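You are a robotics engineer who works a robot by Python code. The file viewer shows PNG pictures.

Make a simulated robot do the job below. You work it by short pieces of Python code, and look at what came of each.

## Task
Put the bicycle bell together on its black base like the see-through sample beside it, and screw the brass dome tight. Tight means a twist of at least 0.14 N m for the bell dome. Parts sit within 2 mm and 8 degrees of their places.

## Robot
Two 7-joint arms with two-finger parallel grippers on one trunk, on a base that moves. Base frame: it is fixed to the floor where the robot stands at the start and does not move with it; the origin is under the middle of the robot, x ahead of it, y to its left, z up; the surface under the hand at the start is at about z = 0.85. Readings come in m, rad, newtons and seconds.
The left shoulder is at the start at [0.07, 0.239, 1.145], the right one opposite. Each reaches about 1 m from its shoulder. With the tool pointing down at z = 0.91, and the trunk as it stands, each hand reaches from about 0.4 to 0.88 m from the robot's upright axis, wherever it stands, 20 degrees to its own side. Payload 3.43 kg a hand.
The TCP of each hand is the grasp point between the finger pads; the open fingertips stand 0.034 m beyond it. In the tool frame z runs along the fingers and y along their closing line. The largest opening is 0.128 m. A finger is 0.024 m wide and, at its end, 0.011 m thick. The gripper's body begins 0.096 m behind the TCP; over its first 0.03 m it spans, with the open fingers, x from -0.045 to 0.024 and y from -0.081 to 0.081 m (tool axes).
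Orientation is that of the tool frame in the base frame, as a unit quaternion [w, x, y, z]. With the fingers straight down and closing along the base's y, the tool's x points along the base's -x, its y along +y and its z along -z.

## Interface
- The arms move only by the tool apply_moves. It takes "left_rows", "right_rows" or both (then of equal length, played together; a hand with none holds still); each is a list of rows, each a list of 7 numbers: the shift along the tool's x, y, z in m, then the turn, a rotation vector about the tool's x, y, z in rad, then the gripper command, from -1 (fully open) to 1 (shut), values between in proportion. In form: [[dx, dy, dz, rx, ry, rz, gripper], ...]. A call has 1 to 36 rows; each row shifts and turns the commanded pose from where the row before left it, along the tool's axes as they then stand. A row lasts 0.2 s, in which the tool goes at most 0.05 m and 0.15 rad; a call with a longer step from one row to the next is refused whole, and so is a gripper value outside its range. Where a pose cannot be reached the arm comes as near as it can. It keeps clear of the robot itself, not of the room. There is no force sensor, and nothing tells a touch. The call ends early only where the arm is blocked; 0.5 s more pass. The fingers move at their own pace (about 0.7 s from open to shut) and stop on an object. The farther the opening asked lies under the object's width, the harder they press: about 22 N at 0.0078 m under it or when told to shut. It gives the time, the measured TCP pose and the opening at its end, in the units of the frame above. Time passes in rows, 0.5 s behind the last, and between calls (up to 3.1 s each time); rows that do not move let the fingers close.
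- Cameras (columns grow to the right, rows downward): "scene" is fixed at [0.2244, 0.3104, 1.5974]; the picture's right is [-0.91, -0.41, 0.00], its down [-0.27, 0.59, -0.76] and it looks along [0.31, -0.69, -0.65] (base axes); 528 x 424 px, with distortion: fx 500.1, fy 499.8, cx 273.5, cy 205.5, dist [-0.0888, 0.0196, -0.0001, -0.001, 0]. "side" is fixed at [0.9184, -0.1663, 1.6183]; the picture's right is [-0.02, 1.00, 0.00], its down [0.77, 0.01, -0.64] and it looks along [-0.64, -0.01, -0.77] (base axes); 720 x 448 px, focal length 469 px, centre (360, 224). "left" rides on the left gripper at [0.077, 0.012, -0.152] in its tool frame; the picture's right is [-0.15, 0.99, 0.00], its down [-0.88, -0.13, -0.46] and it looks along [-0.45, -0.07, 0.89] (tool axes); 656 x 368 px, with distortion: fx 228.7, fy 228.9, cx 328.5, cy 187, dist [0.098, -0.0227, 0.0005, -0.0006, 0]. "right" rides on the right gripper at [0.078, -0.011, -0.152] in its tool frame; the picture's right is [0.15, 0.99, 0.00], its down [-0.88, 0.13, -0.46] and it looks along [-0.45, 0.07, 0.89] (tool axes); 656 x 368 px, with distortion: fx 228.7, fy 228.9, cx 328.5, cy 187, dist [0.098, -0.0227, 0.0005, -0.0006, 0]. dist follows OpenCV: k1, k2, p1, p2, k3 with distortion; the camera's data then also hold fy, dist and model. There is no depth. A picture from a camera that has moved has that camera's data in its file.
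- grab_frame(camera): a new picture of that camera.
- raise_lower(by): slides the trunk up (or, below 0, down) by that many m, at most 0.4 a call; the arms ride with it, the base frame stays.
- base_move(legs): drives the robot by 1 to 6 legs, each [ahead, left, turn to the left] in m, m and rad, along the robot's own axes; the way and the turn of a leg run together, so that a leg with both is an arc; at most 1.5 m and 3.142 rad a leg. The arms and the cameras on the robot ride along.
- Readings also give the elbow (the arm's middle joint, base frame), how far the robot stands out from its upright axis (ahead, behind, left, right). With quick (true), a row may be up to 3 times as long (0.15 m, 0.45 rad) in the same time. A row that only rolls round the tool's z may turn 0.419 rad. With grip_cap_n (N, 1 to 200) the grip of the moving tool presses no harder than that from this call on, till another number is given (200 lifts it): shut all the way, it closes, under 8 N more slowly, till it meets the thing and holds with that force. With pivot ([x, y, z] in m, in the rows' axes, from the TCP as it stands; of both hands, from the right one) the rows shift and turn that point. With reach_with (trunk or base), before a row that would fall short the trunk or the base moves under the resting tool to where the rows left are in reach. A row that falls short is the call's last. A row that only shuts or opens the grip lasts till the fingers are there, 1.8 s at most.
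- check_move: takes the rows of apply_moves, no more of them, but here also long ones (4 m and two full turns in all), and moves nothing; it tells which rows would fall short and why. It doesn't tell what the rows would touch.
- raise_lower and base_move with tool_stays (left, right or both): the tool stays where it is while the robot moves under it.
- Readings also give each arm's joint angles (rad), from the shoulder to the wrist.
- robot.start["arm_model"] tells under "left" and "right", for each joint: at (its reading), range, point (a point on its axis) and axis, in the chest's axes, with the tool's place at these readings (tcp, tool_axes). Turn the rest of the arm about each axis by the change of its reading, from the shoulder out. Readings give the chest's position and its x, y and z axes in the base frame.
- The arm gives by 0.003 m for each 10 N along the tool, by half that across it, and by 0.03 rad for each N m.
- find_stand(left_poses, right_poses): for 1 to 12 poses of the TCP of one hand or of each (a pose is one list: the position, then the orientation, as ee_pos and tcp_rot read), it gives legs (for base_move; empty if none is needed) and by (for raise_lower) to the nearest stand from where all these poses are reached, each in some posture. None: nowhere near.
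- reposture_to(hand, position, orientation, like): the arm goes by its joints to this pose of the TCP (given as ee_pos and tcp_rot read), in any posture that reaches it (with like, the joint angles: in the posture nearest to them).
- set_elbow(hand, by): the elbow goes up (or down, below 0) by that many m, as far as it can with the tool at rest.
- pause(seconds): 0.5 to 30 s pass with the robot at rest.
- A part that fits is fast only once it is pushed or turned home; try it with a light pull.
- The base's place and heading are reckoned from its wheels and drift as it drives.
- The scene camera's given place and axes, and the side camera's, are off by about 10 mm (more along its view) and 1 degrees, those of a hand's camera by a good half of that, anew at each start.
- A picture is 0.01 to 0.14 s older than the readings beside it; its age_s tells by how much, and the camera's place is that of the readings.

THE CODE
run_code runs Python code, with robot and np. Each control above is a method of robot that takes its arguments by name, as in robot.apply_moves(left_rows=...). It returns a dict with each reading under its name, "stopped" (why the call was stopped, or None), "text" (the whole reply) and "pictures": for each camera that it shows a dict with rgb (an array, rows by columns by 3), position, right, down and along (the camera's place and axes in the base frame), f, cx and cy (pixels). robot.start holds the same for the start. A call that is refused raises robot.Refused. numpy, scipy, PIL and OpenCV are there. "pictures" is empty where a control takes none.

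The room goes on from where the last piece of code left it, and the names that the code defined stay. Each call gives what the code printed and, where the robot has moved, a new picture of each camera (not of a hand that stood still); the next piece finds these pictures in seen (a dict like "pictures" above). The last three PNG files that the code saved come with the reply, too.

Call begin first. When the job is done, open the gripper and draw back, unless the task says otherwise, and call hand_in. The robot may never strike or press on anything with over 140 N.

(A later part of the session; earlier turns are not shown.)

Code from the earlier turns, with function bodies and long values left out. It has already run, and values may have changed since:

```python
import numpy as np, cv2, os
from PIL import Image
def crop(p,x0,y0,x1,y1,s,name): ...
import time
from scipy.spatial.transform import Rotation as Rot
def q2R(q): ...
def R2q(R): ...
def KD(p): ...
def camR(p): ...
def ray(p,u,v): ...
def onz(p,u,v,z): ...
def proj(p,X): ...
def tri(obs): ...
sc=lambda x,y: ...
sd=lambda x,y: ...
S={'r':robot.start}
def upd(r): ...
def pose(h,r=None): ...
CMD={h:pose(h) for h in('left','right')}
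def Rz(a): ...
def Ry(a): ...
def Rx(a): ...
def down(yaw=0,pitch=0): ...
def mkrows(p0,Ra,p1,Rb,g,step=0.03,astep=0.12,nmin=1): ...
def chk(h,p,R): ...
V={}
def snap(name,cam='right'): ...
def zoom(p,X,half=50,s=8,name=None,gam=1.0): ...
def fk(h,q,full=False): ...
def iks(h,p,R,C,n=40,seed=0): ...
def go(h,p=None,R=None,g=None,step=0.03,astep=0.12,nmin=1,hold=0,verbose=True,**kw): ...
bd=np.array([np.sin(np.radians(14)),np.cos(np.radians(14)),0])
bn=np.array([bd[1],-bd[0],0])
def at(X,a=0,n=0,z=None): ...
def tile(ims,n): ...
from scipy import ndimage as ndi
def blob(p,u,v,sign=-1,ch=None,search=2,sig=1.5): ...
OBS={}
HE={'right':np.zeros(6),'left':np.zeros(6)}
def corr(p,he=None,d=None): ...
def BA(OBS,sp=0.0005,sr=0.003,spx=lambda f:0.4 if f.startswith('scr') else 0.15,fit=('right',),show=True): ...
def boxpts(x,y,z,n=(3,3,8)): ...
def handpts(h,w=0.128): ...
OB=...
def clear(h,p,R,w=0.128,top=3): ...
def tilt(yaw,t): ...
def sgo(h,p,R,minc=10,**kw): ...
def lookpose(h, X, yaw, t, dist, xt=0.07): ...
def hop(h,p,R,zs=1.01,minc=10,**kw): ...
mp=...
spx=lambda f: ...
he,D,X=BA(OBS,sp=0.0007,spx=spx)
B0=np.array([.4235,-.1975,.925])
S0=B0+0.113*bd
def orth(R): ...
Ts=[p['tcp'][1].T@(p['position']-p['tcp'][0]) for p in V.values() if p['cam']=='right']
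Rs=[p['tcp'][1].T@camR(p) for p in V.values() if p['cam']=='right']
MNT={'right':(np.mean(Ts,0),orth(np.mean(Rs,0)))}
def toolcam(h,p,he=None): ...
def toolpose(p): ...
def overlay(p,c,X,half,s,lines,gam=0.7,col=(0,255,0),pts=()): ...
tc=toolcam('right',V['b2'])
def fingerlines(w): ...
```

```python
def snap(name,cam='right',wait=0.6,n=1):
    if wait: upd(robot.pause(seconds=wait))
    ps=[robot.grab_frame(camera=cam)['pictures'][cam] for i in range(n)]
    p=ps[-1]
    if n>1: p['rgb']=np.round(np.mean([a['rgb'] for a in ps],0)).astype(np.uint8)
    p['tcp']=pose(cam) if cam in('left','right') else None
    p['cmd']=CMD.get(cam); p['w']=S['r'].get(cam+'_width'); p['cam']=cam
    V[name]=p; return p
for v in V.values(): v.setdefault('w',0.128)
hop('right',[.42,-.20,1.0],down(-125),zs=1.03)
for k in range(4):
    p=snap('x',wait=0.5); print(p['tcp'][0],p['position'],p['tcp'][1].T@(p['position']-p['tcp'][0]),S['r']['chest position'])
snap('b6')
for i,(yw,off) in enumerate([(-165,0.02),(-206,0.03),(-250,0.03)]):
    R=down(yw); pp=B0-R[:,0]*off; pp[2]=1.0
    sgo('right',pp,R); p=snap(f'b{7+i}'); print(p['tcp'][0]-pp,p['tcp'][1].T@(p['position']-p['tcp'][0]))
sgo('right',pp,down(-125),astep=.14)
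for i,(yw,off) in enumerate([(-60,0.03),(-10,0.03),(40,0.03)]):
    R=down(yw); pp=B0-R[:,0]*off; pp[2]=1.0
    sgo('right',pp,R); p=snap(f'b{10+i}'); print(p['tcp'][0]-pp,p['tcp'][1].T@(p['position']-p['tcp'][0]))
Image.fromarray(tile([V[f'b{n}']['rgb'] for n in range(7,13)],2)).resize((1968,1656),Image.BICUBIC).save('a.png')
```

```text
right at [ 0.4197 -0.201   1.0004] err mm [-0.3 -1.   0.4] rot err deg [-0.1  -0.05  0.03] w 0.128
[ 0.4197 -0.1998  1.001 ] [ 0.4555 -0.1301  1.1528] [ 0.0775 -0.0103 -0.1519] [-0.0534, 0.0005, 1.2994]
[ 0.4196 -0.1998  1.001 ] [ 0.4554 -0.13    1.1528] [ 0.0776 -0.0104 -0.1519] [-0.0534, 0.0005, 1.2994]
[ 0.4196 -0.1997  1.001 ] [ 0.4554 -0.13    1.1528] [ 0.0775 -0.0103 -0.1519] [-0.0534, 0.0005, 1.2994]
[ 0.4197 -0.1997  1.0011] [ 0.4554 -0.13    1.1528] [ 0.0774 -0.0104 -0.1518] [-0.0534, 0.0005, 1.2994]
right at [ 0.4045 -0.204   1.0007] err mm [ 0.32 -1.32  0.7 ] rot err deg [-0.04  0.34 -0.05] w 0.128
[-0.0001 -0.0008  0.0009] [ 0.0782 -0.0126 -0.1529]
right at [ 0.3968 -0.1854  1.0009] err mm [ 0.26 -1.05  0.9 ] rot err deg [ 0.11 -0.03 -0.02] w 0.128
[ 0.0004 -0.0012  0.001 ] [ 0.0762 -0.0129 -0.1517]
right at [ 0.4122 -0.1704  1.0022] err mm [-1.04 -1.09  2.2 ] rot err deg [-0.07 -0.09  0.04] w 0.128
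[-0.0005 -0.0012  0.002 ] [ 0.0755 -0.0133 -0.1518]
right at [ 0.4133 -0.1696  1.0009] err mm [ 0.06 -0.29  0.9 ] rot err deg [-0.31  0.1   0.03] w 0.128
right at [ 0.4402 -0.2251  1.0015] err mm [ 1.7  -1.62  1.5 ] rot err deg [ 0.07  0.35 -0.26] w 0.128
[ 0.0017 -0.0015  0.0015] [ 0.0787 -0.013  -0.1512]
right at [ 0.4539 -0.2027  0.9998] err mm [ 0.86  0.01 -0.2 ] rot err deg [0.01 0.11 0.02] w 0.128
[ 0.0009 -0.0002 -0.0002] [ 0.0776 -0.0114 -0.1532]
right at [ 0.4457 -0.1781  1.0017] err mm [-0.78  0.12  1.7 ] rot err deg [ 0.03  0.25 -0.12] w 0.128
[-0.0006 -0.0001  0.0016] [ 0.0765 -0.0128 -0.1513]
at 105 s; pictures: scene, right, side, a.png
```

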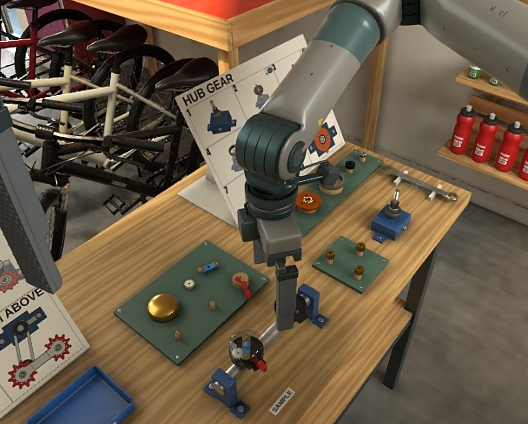

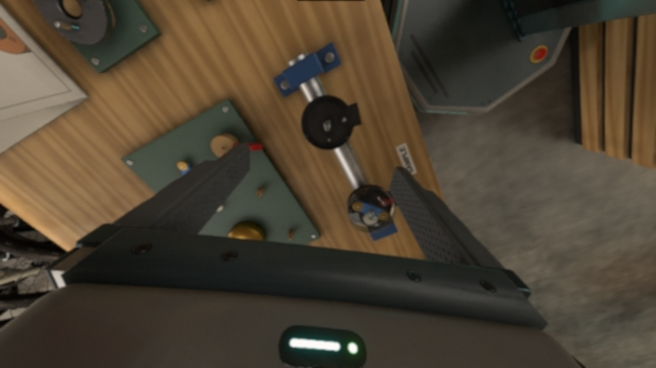

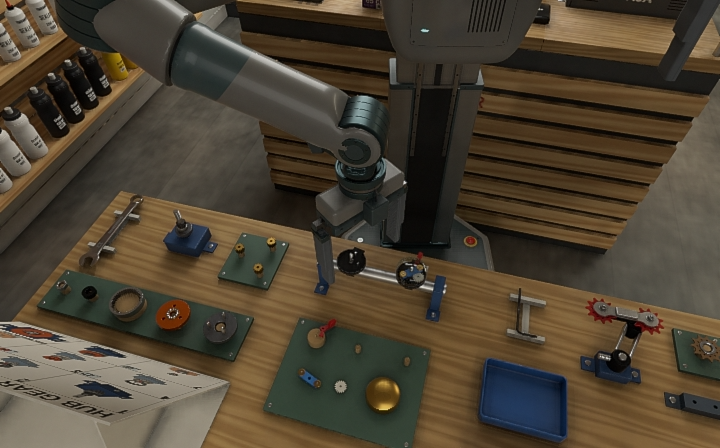

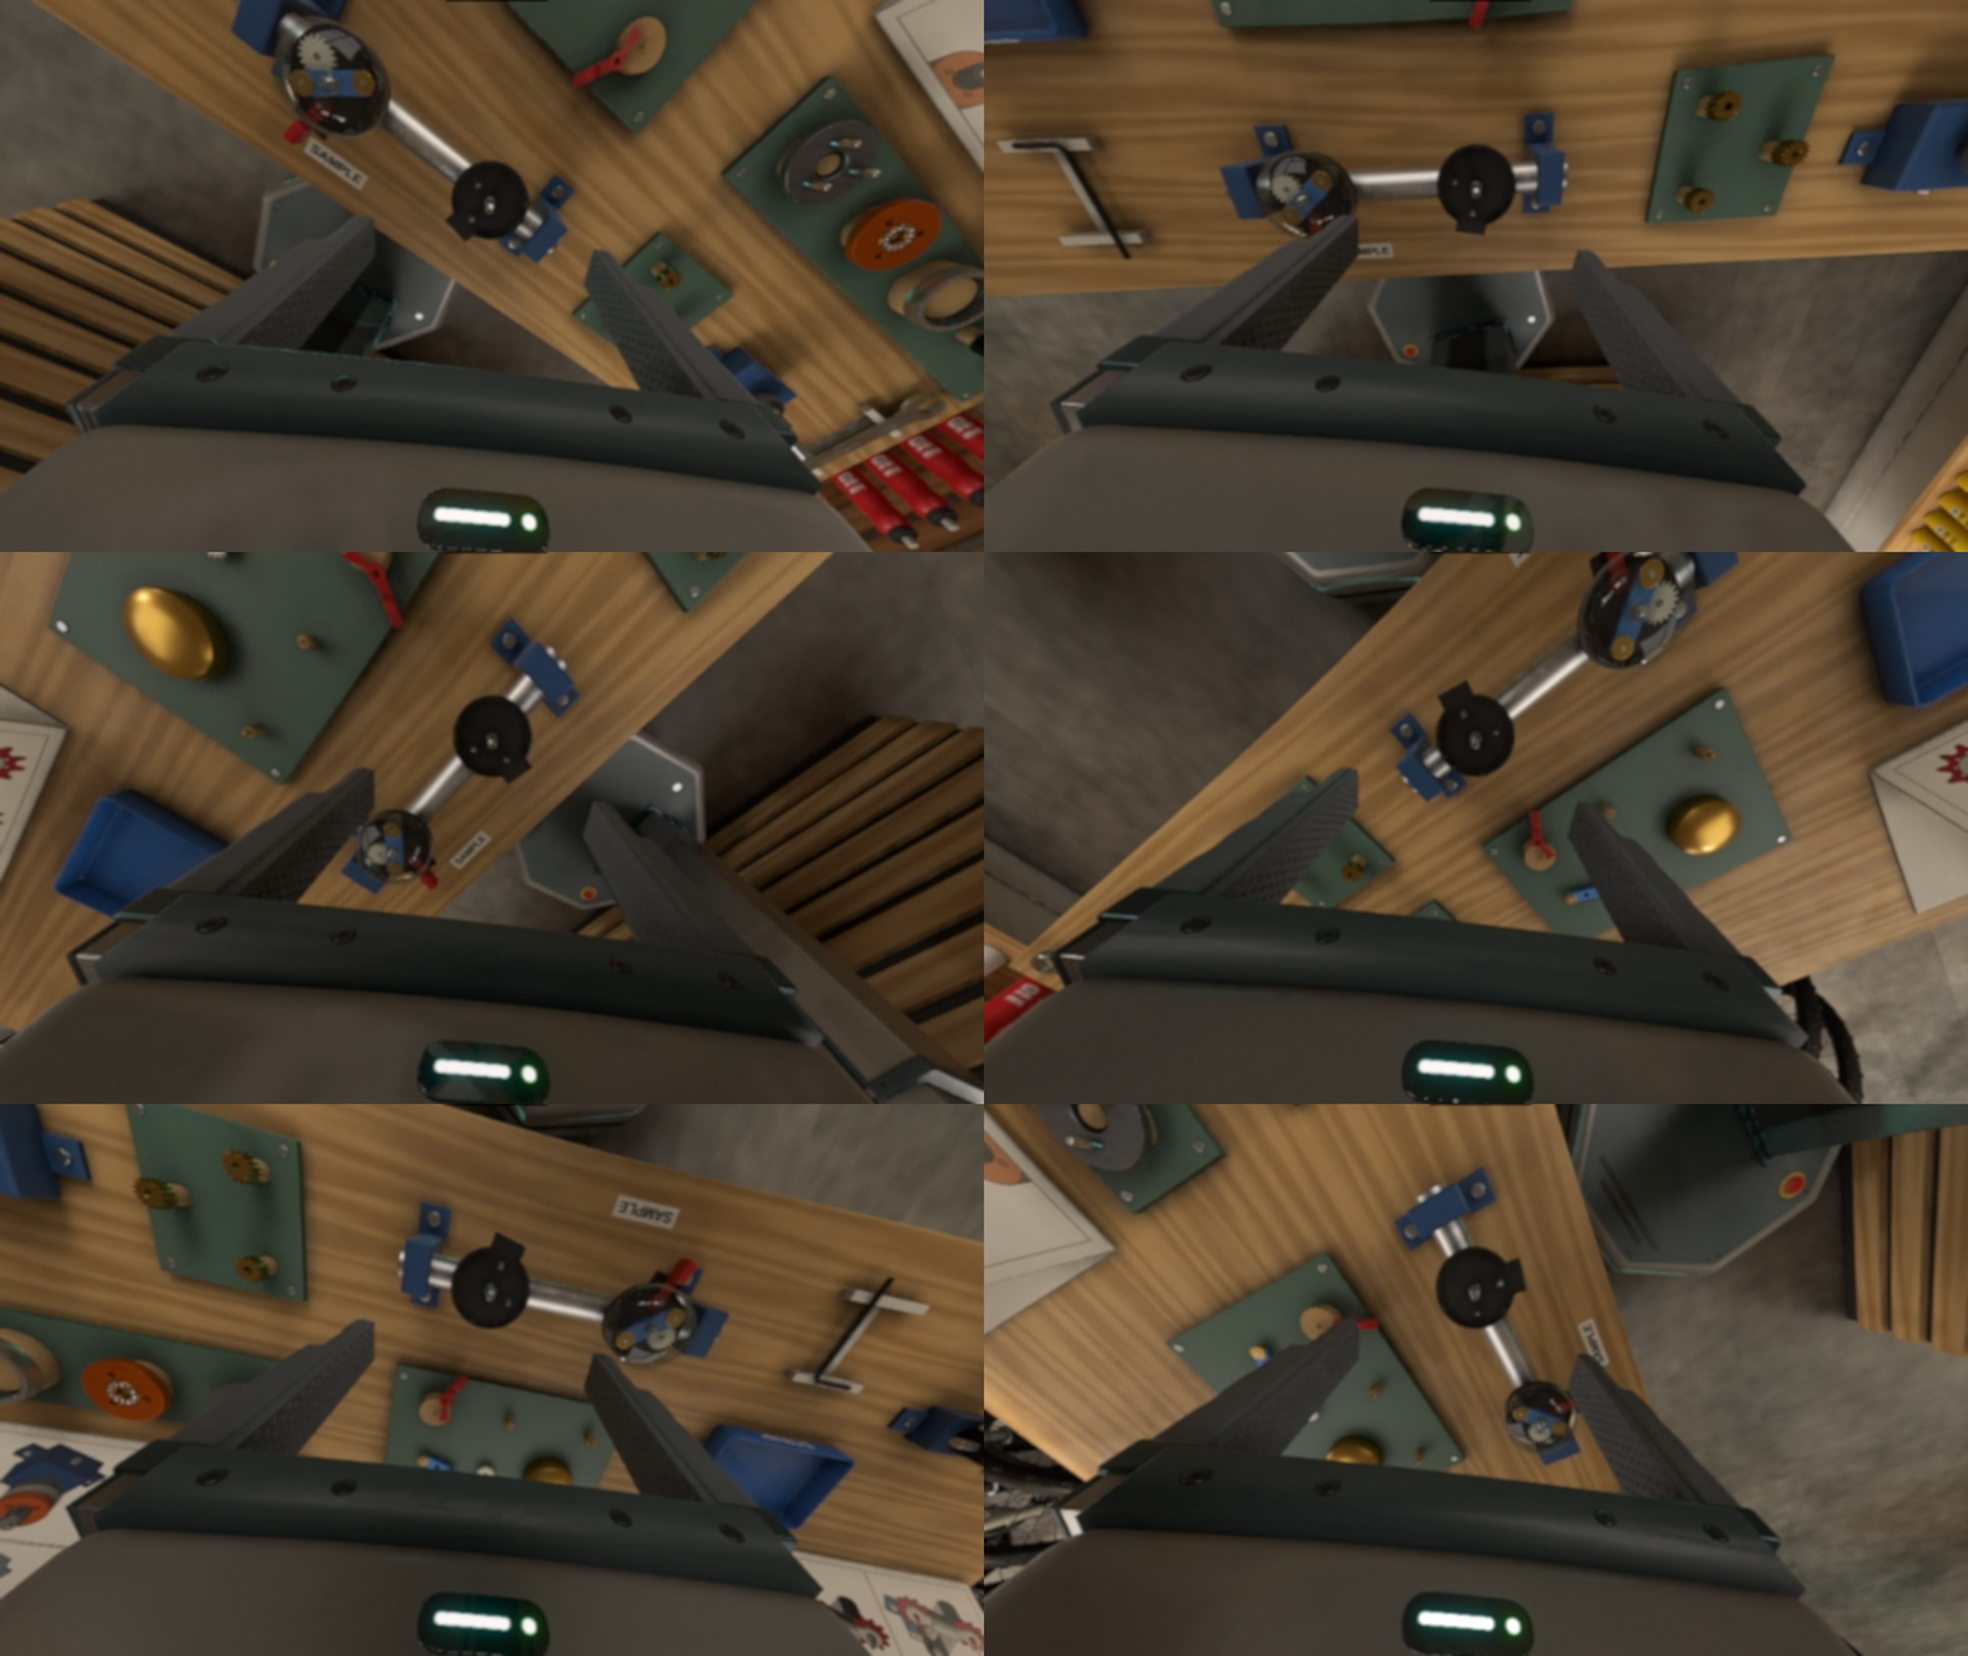

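```python
def projf(c,X):
    Xc=(X-c['position'])@camR(c); z=np.maximum(Xc[...,2],1e-3); x=Xc[...,0]/z; y=Xc[...,1]/z
    k1,k2,p1,p2,_=c.get('dist',np.zeros(5)); r2=x*x+y*y; r2c=np.minimum(r2,3.2); k=1+k1*r2c+k2*r2c*r2c
    return np.stack([c['f']*(x*k+2*p1*x*y+p2*(r2+2*x*x))+c['cx'],c.get('fy',c['f'])*(y*k+p1*(r2+2*y*y)+2*p2*x*y)+c['cy']],-1)
def ortho(p,O,e1,e2,r1,r2,res=0.0004,gam=0.7,grid=0.01,c=None):
    a=np.arange(r1[0],r1[1],res); b=np.arange(r2[1],r2[0],-res)
    Xw=np.array(O)+a[None,:,None]*np.array(e1)+b[:,None,None]*np.array(e2)
    uv=projf(c or corr(p),Xw).astype(np.float32)
    im=cv2.remap(p['rgb'],uv[...,0],uv[...,1],cv2.INTER_CUBIC); im=(255*(im/255.)**gam).astype(np.uint8)
    if grid:
        for k in np.arange(np.ceil(r1[0]/grid),r1[1]/grid):
            x=int(round((k*grid-r1[0])/res)); cv2.line(im,(x,0),(x,6),(255,255,0),1)
            if grid/res>30 or k%2==0: cv2.putText(im,str(int(round(k*grid*1e3))),(x-10,18),0,0.35,(255,255,0),1)
        for k in np.arange(np.ceil(r2[0]/grid),r2[1]/grid):
            y=int(round((r2[1]-k*grid)/res)); cv2.line(im,(0,y),(6,y),(255,255,0),1)
            if grid/res>30 or k%2==0: cv2.putText(im,str(int(round(k*grid*1e3))),(8,y+4),0,0.35,(255,255,0),1)
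    return im
O=lambda z:np.array([B0[0],B0[1],z])
Image.fromarray(tile([ortho(V[n],O(z),bd,-bn,(-.08,.2),(-.06,.1)) for z in(.855,.92) for n in('b8','b11')]+[ortho(V[n],O(z),bd,-bn,(-.08,.2),(-.06,.1)) for n,z in(('s5',.855),('s5',.92))],2)).save('a.png')
for k in('scr1','scr2','scr3','scr4'): print(k,(X[k]-B0)@bd,(X[k]-B0)@bn)
```

```text
scr1 -0.061598651210859855 0.26064523811923285
scr2 -0.06091429338496584 0.10841361251744511
scr3 0.15927996478737338 0.11040134261278324
scr4 0.1589366547639858 0.2615930045307978
at 105 s; pictures: a.png
```

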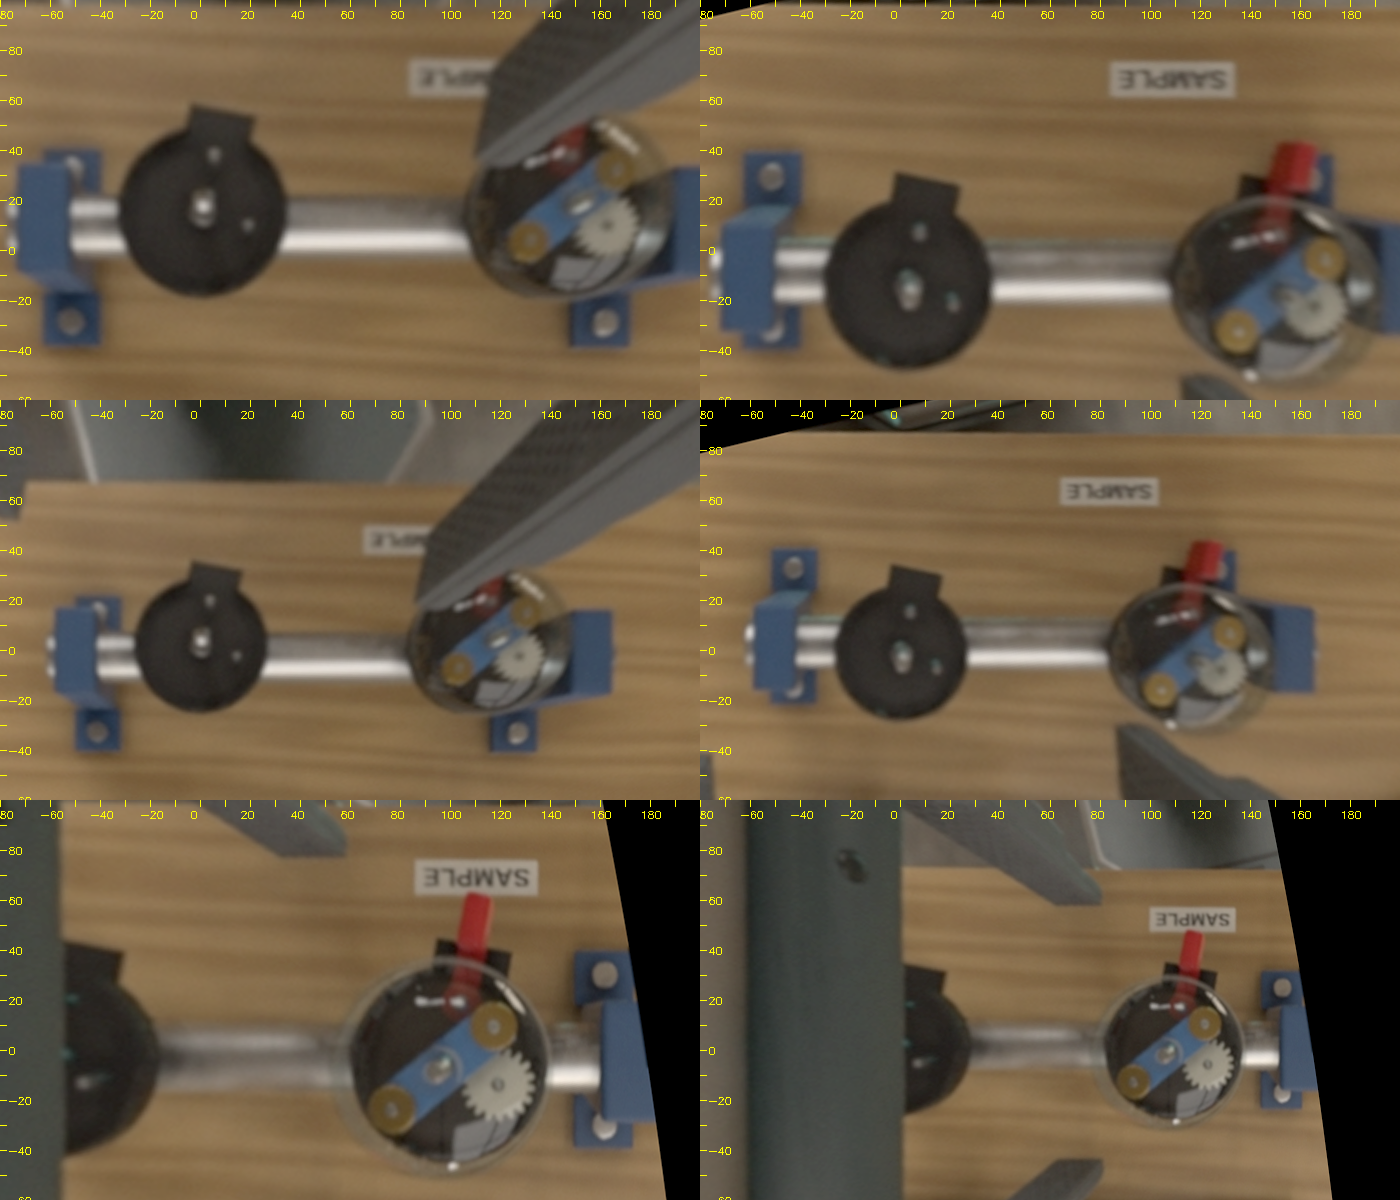

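```python
src=r'''
from scipy.spatial import ConvexHull
import scipy.sparse as sps
def samp(im,uv): return cv2.remap(im,uv[...,0].astype(np.float32),uv[...,1].astype(np.float32),cv2.INTER_CUBIC,borderMode=cv2.BORDER_REPLICATE)
def boxv(hx,hy,z0,z1): return np.array([[sx*hx,sy*hy,z] for z in(z0,z1) for sx,sy in((1,1),(-1,1),(-1,-1),(1,-1))])
def cylv(r,z,n=48): t=np.arange(n)*2*np.pi/n; r=r*(1+ (np.pi/n)**2/3); return np.c_[r*np.cos(t),r*np.sin(t),np.full(n,z)]
def place(v,x,y,ang): 
    c,s=np.cos(np.radians(ang)),np.sin(np.radians(ang)); return np.c_[x+c*v[:,0]-s*v[:,1],y+s*v[:,0]+c*v[:,1],v[:,2]]
def world(m):
    # mm; bar frame: x along bar, y toward robot
    S_={}
    W=lambda v:place(v,m['ox'],m['oy'],m['th'])*1e-3
    for k,a in(('',0),('S',m['sa'])):
        S_['dish'+k]=W(place(np.vstack([cylv(m['Ro'],m['zr']),cylv(m['Rb'],m['zb'])]),a,0,0))
        S_['tab'+k]=W(place(boxv(8,m['thw'],m['ztb'],m['zf'])+[m['trt']-8,0,0],a,0,m['tph']))
    for k in'12':
        S_['br'+k]=W(boxv(m['bha'],m['bhn'],m['zt'],m['bz'])+[m['ba'+k],0,0])
        S_['ft'+k]=W(boxv(m['fha'],m['fhn'],m['zt'],m['fz'])+[m['fa'+k],0,0])
    S_['label']=W(place(boxv(m['lha'],m['lhn'],m['zt'],m['zt']+.05),m['la'],m['lm'],m['lth']))
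    S_['mat']=W(place(boxv(m['mha'],m['mhn'],m['zt'],m['mz']),m['ma'],m['mm'],m['mth']))
    S_['edge']=W(place(np.array([[-300,0,m['zt']],[330,0,m['zt']]]),0,m['em'],m['eth']))
    return S_
def worldocc(m):
    W=lambda v:place(v,m['ox'],m['oy'],m['th'])*1e-3
    o={'bar':W(boxv(120,12,893,917)+[55,0,0]),'sdome':W(place(np.vstack([cylv(31,921,16),cylv(31,940,16),cylv(18,951,16)]),m['sa'],0,0)),
       'slev':W(place(boxv(13,6,917,935)+[38,0,0],m['sa'],0,m['tph'])),'post':W(np.vstack([cylv(4,920,8),cylv(4,947,8)])),
       'cl1':W(boxv(8,15,890,917)),'cl2':W(boxv(8,15,890,917)+[m['sa'],0,0])}
    for k,(x,y,r,z) in EXTRA.items(): o[k]=np.vstack([cylv(r,.858,12),cylv(r,z,12)])+[x,y,0]
    return o
def hullplanes(v):
    return np.unique(np.round(ConvexHull(v,qhull_options='QJ').equations,6),axis=0)
def blocked(o,X,pl,grow=0.0):
    d=X-o; den=d@pl[:,:3].T; num=-(pl[:,:3]@o+pl[:,3]-grow)
    with np.errstate(divide='ignore',invalid='ignore'): t=num/den
    t0=np.where(den<0,t,-np.inf).max(1); t1=np.where(den>0,t,np.inf).min(1)
    return (t0<t1)&(t0<1)&(t1>0)
def handmask(p,extra=None):
    tc=toolcam(p['cam'],p); w=p['w']; M=np.zeros(p['rgb'].shape[:2],np.uint8)
    vs=[boxpts((-.013,.013),(s*w/2,s*(w/2+.012)),(-.01,.034),(3,3,5)) for s in(-1,1)]+[boxpts((-.014,.016),(s*w/2,s*(w/2+.02)),(-.096,.005),(3,3,8)) for s in(-1,1)]
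    vs+=[boxpts((-.03,.025),(y,y+.03),(-.11,-.094),(3,3,3)) for y in np.arange(-.09,.07,.03)]
    for v in vs+list(p.get('held',[])): cv2.fillConvexPoly(M,cv2.convexHull(np.round(projf(tc,v)).astype(np.int32)),1)
    M[275:]=1; M[:5]=1; M[:,:5]=1; M[:,-5:]=1
    return cv2.dilate(M,np.ones((9,9),np.uint8))>0
def silh(c,v,step=2.0,marg=2.0):
    Xc=(v-c['position'])@camR(c)
    if len(v)==2: E=[(0,1)]
    else:
        if Xc[:,2].min()<0.005:
            ax=v.mean(0)-c['position']; ax/=np.linalg.norm(ax); e1=np.cross(ax,[1,0.3,0.1]); e1/=np.linalg.norm(e1); Xc=(v-c['position'])@np.c_[e1,np.cross(ax,e1),ax]
            if Xc[:,2].min()<0.005: return np.zeros((0,3))
        h=ConvexHull(Xc[:,:2]/Xc[:,2:],qhull_options='QJ').vertices; E=list(zip(h,np.roll(h,-1)))
    out=[]
    for i,j in E:
        dist=np.linalg.norm((v[i]+v[j])/2-c['position']); L=np.linalg.norm(v[i]-v[j])/dist*c['f']
        if len(v)>16: n=max(1,int(L/step)); ts=(np.arange(n)+.5)/n
        else:
            if L<2*marg+.5: continue
            n=min(60,max(1,int((L-2*marg)/step))); ts=(marg+(np.arange(n)+.5)/n*(L-2*marg))/L
        out+=[(i,j,t) for t in ts]
    return np.array(out).reshape(-1,3)
def edgepts(v,e): 
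    i=e[:,0].astype(int);j=e[:,1].astype(int); return v[i]+(v[j]-v[i])*e[:,2:3],v[j]-v[i]
def findedge(im,uv,nr,rng,mincon=14):
    s=np.arange(-rng-2,rng+2.01,.25); tg=np.c_[-nr[:,1],nr[:,0]]
    pr=sum(samp(im,uv[:,None]+s[None,:,None]*nr[:,None]+k*tg[:,None]) for k in(-.7,0,.7))/3
    g=np.linalg.norm(ndi.gaussian_filter1d(pr,2.0,axis=1,order=1,mode='nearest'),axis=2)*4
    k=np.argmax(g[:,8:-8],1)+8; I=np.arange(len(k)); a,b,c_=g[I,k-2],g[I,k],g[I,k+2]
    off=s[k]+np.clip(0.25*(a-c_)/(a-2*b+c_-1e-9),-.3,.3)
    ok=(k>8)&(k<len(s)-9)&(b*2.8>mincon)
    L1=pr[I,np.maximum(k-8,0)].mean(1);L2=pr[I,np.minimum(k+8,len(s)-1)].mean(1)
    return off,ok,b,(L2-L1)/(L1+L2+1)
def measure(p,c,m,rng):
    Sd=world(m); oc={**Sd,**worldocc(m)}; oc.pop('edge'); PL={k:hullplanes(v) for k,v in oc.items()}
    hm=handmask(p) if p['cam'] in MNT else np.zeros(p['rgb'].shape[:2],bool)
    if p.get('mask') is not None: hm=hm|p['mask']
    im=p['rgb'].astype(np.float32); out={}; o=c['position']; H,Wd=hm.shape
    for k,v in Sd.items():
        if k in p.get('skip',()): continue
        e=silh(c,v,3.0 if k in('mat','edge') else 2.0)
        if not len(e): continue
        if k=='mat': e=e[(e[:,0]>=4)&(e[:,1]>=4)]
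        if not len(e): continue
        Xp,T=edgepts(v,e); uv=projf(c,Xp); t=projf(c,Xp+T*1e-3)-uv; t/=np.linalg.norm(t,axis=1)[:,None]+1e-12; nr=np.c_[t[:,1],-t[:,0]]
        Xc=(Xp-o)@camR(c)
        ok=(Xc[:,2]>.03)&(np.hypot(Xc[:,0],Xc[:,1])<1.5*Xc[:,2])&(uv[:,0]>6)&(uv[:,0]<Wd-7)&(uv[:,1]>6)&(uv[:,1]<H-7)
        ok[ok]&=~hm[uv[ok,1].astype(int),uv[ok,0].astype(int)]
        e,Xp,uv,nr=e[ok],Xp[ok],uv[ok],nr[ok]
        if not len(e): continue
        ok=np.ones(len(e),bool); far=o+(Xp-o)*3
        for k2,pl in PL.items():
            if k2==k or (k2=='mat' and k!='mat') : continue
            if k=='mat': ok&=~blocked(o,Xp,pl,0.002)
            elif k.startswith('dish') and k2 in('bar',): ok&=~blocked(o,Xp,pl,0.0)
            else: ok&=~blocked(o,far,pl,0.0015)
        e,uv,nr=e[ok],uv[ok],nr[ok]
        if not len(e): continue
        off,ok,g,con=findedge(im,uv,nr,rng)
        if ok.any(): out[k]=dict(e=e[ok],uv=(uv+nr*off[:,None])[ok],nr=nr[ok],w=(np.clip(g/15,.3,1)*(.5 if k in('mat','edge') else 1))[ok],con=con[ok])
    return out
def eres(c,Sd,ms,b):
    if not ms: return np.zeros(0)
    Xp=np.vstack([edgepts(Sd[k],d['e'])[0] for k,d in ms.items()]); cat=lambda f:np.concatenate([d[f] for d in ms.values()])
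    return (((cat('uv')-projf(c,Xp))*cat('nr')).sum(1)+b*cat('con'))*cat('w')
'''
open('lib1.py','w').write(src); exec(src)
EXTRA={'dome':(.645,-.139,.031,.888),'puck':(.546,-.253,.017,.885),'lev':(.52,-.233,.016,.88),'p1':(.553,-.177,.007,.88),'p2':(.57,-.108,.007,.88),'gear':(.631,-.209,.013,.87),'rot':(.619,-.261,.023,.872)}
M=dict(ox=423.5,oy=-197.5,th=76.,sa=109.5,Ro=26.,zr=923.,Rb=26.,zb=917.,thw=10.3,ztb=917.,zf=919.5,trt=33.3,tph=78.6,bha=8.3,bhn=17.,bz=920.,ba1=-50.3,ba2=158.5,fha=11.5,fhn=39.5,fz=857.,fa1=-51.5,fa2=160.5,zt=854.,
 lha=25.,lhn=7.,la=109.,lm=68.5,lth=0.,mha=118.,mhn=84.,mz=859.,ma=49.,mm=-185.,mth=0.,em=97.,eth=0.)
def showedges(n,ms=None,s=2):
    p=V[n]; c=corr(p); im=cv2.resize(p['rgb'],None,fx=s,fy=s,interpolation=cv2.INTER_CUBIC); ms=ms or measure(p,c,M,3); Sd=world(M)
    for k,d in ms.items():
        for a,b in zip(d['uv'],projf(c,edgepts(Sd[k],d['e'])[0])):
            cv2.circle(im,tuple(np.round(((b+.5)*s-.5)*16).astype(int)),12,(0,255,0) if np.linalg.norm(a-b)<.5 else (255,0,255),-1,cv2.LINE_AA,4)
    return im
t0=time.time(); Image.fromarray(tile([showedges(n,s=1.5) for n in('b2','b5','b8','b11','s4','c5')],2)).save('a.png'); print(time.time()-t0)
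```

```text
1.99704909324646
at 105 s; pictures: a.png
```

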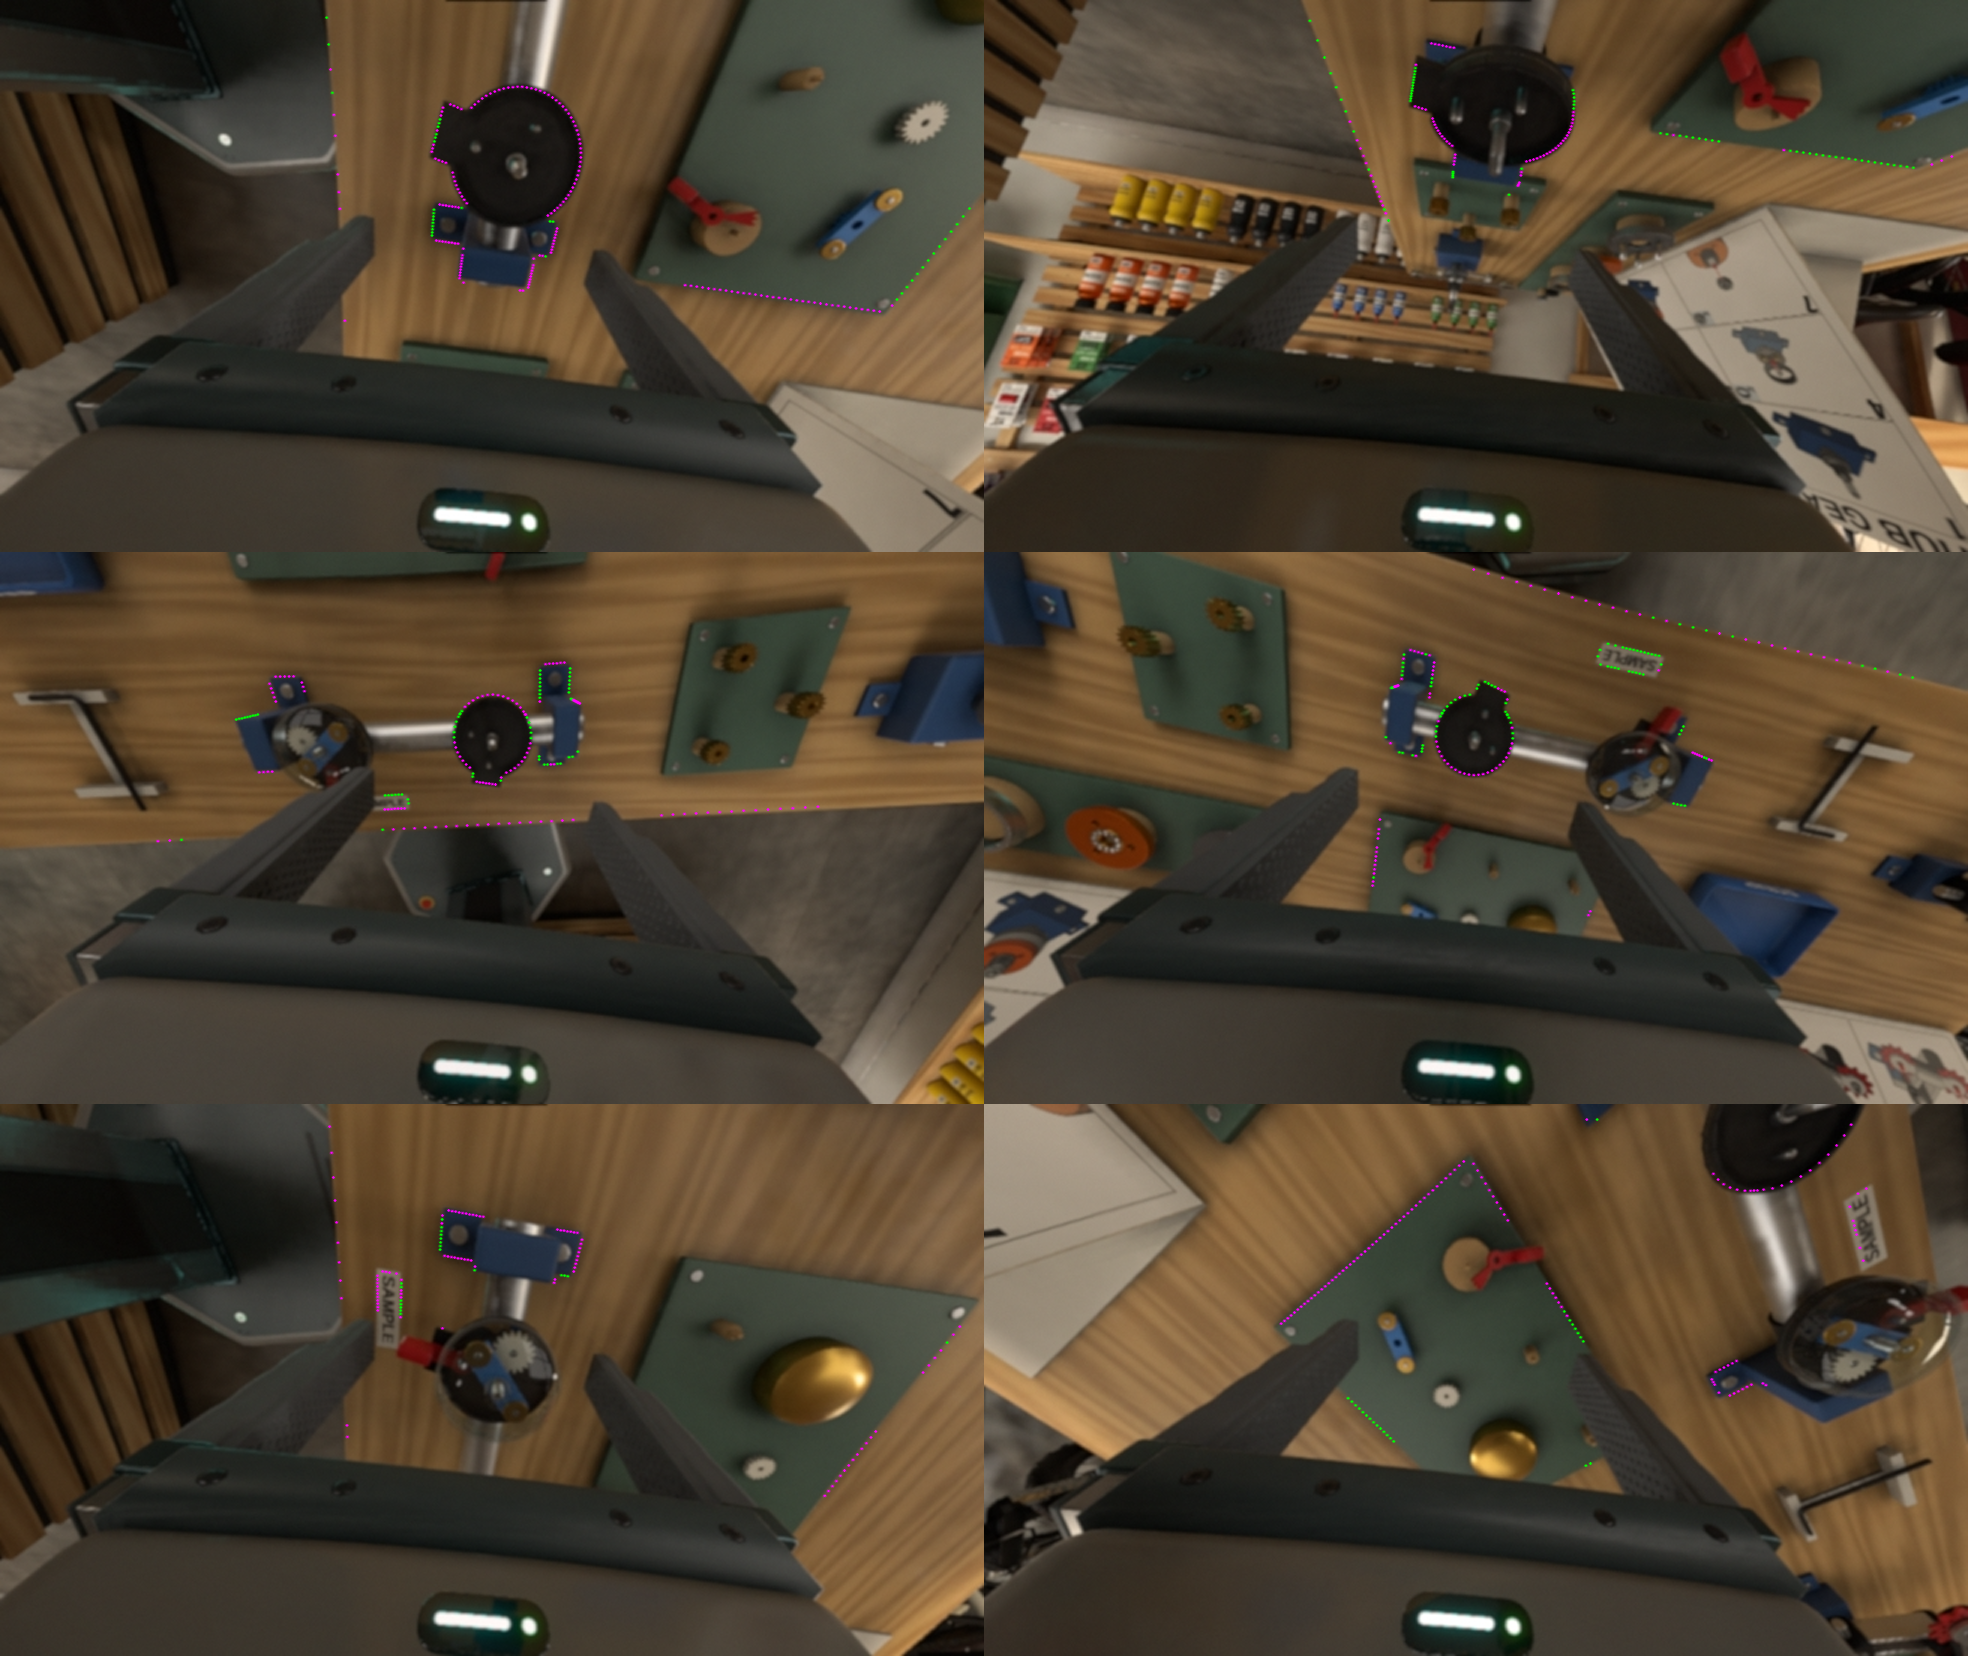

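```python
src2=r'''
SD=np.r_[[.0006]*3,[.0022]*3]
def fullBA(vs,M,pts,rng,iters=4,fitHE=('right',),fixed=(),sig=.25):
    global BIAS
    mk=[k for k in M if k not in fixed]; pk=sorted(pts); nm=len(mk)
    MS={n:measure(V[n],corr(V[n]),M,rng) for n in vs}
    for n in vs:
        if V[n].get('d') is None: V[n]['d']=np.zeros(6)
    ng=nm+1+6*len(fitHE)+3*len(pk); N=ng+6*len(vs)
    def rv(n,Sd,b,he,d,PX):
        c=corr(V[n],he,d); r=[eres(c,Sd,MS[n],b)/sig]
        for f in pk:
            if (f,n) in OBS: r.append((projf(c,PX[f])-OBS[f,n])/spx(f))
        return np.concatenate(r)
    for it in range(iters):
        Sd=world(M); Sds=[world({**M,k:M[k]+.01}) for k in mk]; H=np.zeros((N,N)); g=np.zeros(N); allr=[]
        for j,n in enumerate(vs):
            h=V[n]['cam']; he=HE.get(h,np.zeros(6)); d=V[n]['d']; r=rv(n,Sd,BIAS,he,d,pts); cols=[];idx=[]
            for i in range(nm): cols.append((rv(n,Sds[i],BIAS,he,d,pts)-r)/.01); idx.append(i)
            cols.append((rv(n,Sd,BIAS+.01,he,d,pts)-r)/.01); idx.append(nm)
            E=np.eye(6)*1e-5
            if h in fitHE:
                for i in range(6): cols.append((rv(n,Sd,BIAS,he+E[i],d,pts)-r)/1e-5); idx.append(nm+1+6*fitHE.index(h)+i)
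            for a,f in enumerate(pk):
                if (f,n) in OBS:
                    for i in range(3): cols.append((rv(n,Sd,BIAS,he,d,{**pts,f:pts[f]+E[i,:3]})-r)/1e-5); idx.append(nm+1+6*len(fitHE)+3*a+i)
            for i in range(6): cols.append((rv(n,Sd,BIAS,he,d+E[i],pts)-r)/1e-5); idx.append(ng+6*j+i)
            J=np.array(cols).T; w=1/(1+(r/1.5)**2); idx=np.array(idx)
            H[np.ix_(idx,idx)]+=J.T@(J*w[:,None]); g[idx]+=J.T@(w*r); allr.append(r)
            k=np.arange(ng+6*j,ng+6*j+6); sd=V[n].get('sd',SD); H[k,k]+=1/sd**2; g[k]+=d/sd**2
        k=np.arange(nm+1); H[k,k]+=1/3.**2
        for a,h in enumerate(fitHE):
            k=nm+1+6*a+np.arange(6); sd=np.r_[[.006]*3,[.012]*3]; H[k,k]+=1/sd**2; g[k]+=HE[h]/sd**2
        k=np.arange(nm+1+6*len(fitHE),ng); H[k,k]+=1/.01**2
        dx=-np.linalg.solve(H,g)
        for i,k in enumerate(mk): M[k]+=dx[i]
        BIAS+=dx[nm]
        for a,h in enumerate(fitHE): HE[h]=HE[h]+dx[nm+1+6*a:nm+7+6*a]
        for a,f in enumerate(pk): o=nm+1+6*len(fitHE)+3*a; pts[f]=pts[f]+dx[o:o+3]
        for j,n in enumerate(vs): V[n]['d']=V[n]['d']+dx[ng+6*j:ng+6*j+6]
    sd=np.sqrt(np.diag(np.linalg.inv(H)))
    print('rng',rng,'median |r| px',np.median(np.abs(np.concatenate(allr)))*sig,'bias',BIAS)
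    return dict(zip(mk,sd[:nm])),sd[nm+1:nm+1+6*len(fitHE)],dict(zip(vs,allr))
'''
open('lib2.py','w').write(src2); exec(src2)
BIAS=0.
vs=[n for n in V if n not in('h0','s1','x')]
PT={k:X[k].copy() for k in('gear','rot','lev','scr1','scr2','scr3','scr4')}
t0=time.time()
for rng in(4,3,2,1.5): sdm,sdh,rr=fullBA(vs,M,PT,rng,3)
print(time.time()-t0)
print({k:(round(float(M[k]),2),round(float(sdm[k]),2)) for k in M})
print(HE['right'][:3]*1e3,np.degrees(HE['right'][3:]),sdh[:3]*1e3,np.degrees(sdh[3:])); print(PT)
for n in vs: print(n,np.round(V[n]['d'][:3]*1e3,2),np.round(np.degrees(V[n]['d'][3:]),2),len(rr[n]),round(np.median(np.abs(rr[n]))*.25,2))
Image.fromarray(tile([showedges(n,s=1.5) for n in('b2','b5','b8','b4','s4','c5')],2)).save('a.png')
```

```text
rng 4 median |r| px 0.09021535919462025 bias 0.7533777663495
rng 3 median |r| px 0.07305737107045623 bias 0.8750393639935087
rng 2 median |r| px 0.06983823798377893 bias 0.8815536654234264
rng 1.5 median |r| px 0.0694857720766407 bias 0.8809031337009713
10.236664533615112
{'ox': (423.27, 0.15), 'oy': (-197.75, 0.14), 'th': (75.73, 0.05), 'sa': (109.9, 0.16), 'Ro': (27.05, 0.04), 'zr': (923.83, 0.36), 'Rb': (26.74, 0.05), 'zb': (916.67, 0.37), 'thw': (10.99, 0.04), 'ztb': (917.25, 0.37), 'zf': (919.83, 0.36), 'trt': (33.92, 0.05), 'tph': (78.92, 0.07), 'bha': (8.48, 0.05), 'bhn': (17.51, 0.04), 'bz': (913.32, 0.37), 'ba1': (-51.53, 0.09), 'ba2': (161.67, 0.19), 'fha': (11.9, 0.03), 'fhn': (39.71, 0.05), 'fz': (853.37, 0.38), 'fa1': (-52.03, 0.08), 'fa2': (161.84, 0.19), 'zt': (850.25, 0.38), 'lha': (24.98, 0.05), 'lhn': (7.05, 0.02), 'la': (109.91, 0.14), 'lm': (69.91, 0.09), 'lth': (-0.1, 0.07), 'mha': (119.99, 0.15), 'mhn': (84.82, 0.11), 'mz': (858.09, 0.38), 'ma': (49.92, 0.08), 'mm': (-184.95, 0.21), 'mth': (0.03,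 0.03), 'em': (99.27, 0.12), 'eth': (-0.01, 0.02)}
[ 4.9008  4.0308 -7.2559] [ 0.4316  0.2531 -0.1327] [0.1761 0.248  0.3522] [0.0286 0.0385 0.0479]
{'gear': array([ 0.6317, -0.2091,  0.8669]), 'rot': array([ 0.6194, -0.2609,  0.867 ]), 'lev': array([ 0.5343, -0.2441,  0.8761]), 'scr1': array([ 0.6621, -0.3209,  0.8599]), 'scr2': array([ 0.5142, -0.283 ,  0.8609]), 'scr3': array([ 0.5691, -0.0687,  0.8588]), 'scr4': array([ 0.7168, -0.106 ,  0.8593])}
s2 [ 1.01 -0.39 -0.25] [-0.09 -0.08  0.05] 126 0.07
s3 [0.34 0.59 0.17] [-0.04  0.04 -0.05] 123 0.06
s4 [0.72 0.12 0.26] [-0.13  0.03  0.06] 114 0.1
s5 [ 0.52 -0.76 -0.55] [ 0.03 -0.05 -0.  ] 149 0.06
b1 [-0.39 -0.6   0.58] [ 0.05 -0.04  0.02] 151 0.08
b2 [-0.94 -0.59  0.  ] [-0.01 -0.04  0.02] 203 0.07
b3 [ 0.21 -0.52 -0.78] [-0.1   0.01  0.03] 175 0.06
m1 [ 0.8  -0.7   0.82] [0.01 0.16 0.02] 167 0.05
m2 [0.54 0.21 0.61] [ 0.02  0.22 -0.01] 169 0.07
m3 [0.45 0.44 0.99] [-0.01  0.07  0.07] 156 0.06
c0 [-0.17 -1.49  0.58] [-0.01  0.02  0.16] 168 0.06
c1 [-0.94  0.1   0.04] [0.05 0.01 0.08] 143 0.04
c2 [ 0.58 -0.82 -0.94] [-0.05  0.03 -0.03] 149 0.05
c3 [ 0.07  1.12 -0.45] [-0.01  0.11 -0.22] 184 0.06
c4 [ 0.31 -0.46  0.75] [-0.06  0.06 -0.1 ] 77 0.05
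c5 [0.82 0.34 0.23] [ 0.08 -0.12 -0.06] 194 0.07
t1 [-0.34  0.65  0.05] [-0.01 -0.15 -0.05] 151 0.06
t2 [-0.92 -0.11 -0.46] [ 0.14 -0.06 -0.03] 145 0.06
t3 [-0.7   0.6  -2.11] [0.08 0.06 0.09] 215 0.08
t4 [-1.04  0.99 -0.97] [-0.07  0.01  0.07] 150 0.11
b4 [ 0.65 -0.32  0.65] [-0.09  0.15  0.03] 154 0.08
b5 [-1.14  0.17  0.7 ] [ 0.05 -0.06 -0.05] 144 0.06
s6 [-1.27  0.75  0.22] [0.01 0.05 0.08] 99 0.06
b6 [-0.4   1.16  0.1 ] [ 0.01 -0.04 -0.04] 186 0.07
b7 [ 0.23  0.14 -0.46] [-0.09 -0.15 -0.03] 179 0.08
b8 [ 0.67 -0.39  0.73] [-0.05 -0.04 -0.04] 180 0.09
b9 [-0.1  -0.68 -0.07] [-0.08 -0.05  0.  ] 194 0.07
b10 [ 0.8   0.02 -0.33] [0.02 0.03 0.06] 187 0.08
b11 [-0.18 -0.23 -0.36] [-0.06  0.06  0.05] 195 0.11
b12 [-0.16  0.65  0.26] [ 0.02  0.06 -0.03] 166 0.11
at 105 s; pictures: a.png
```

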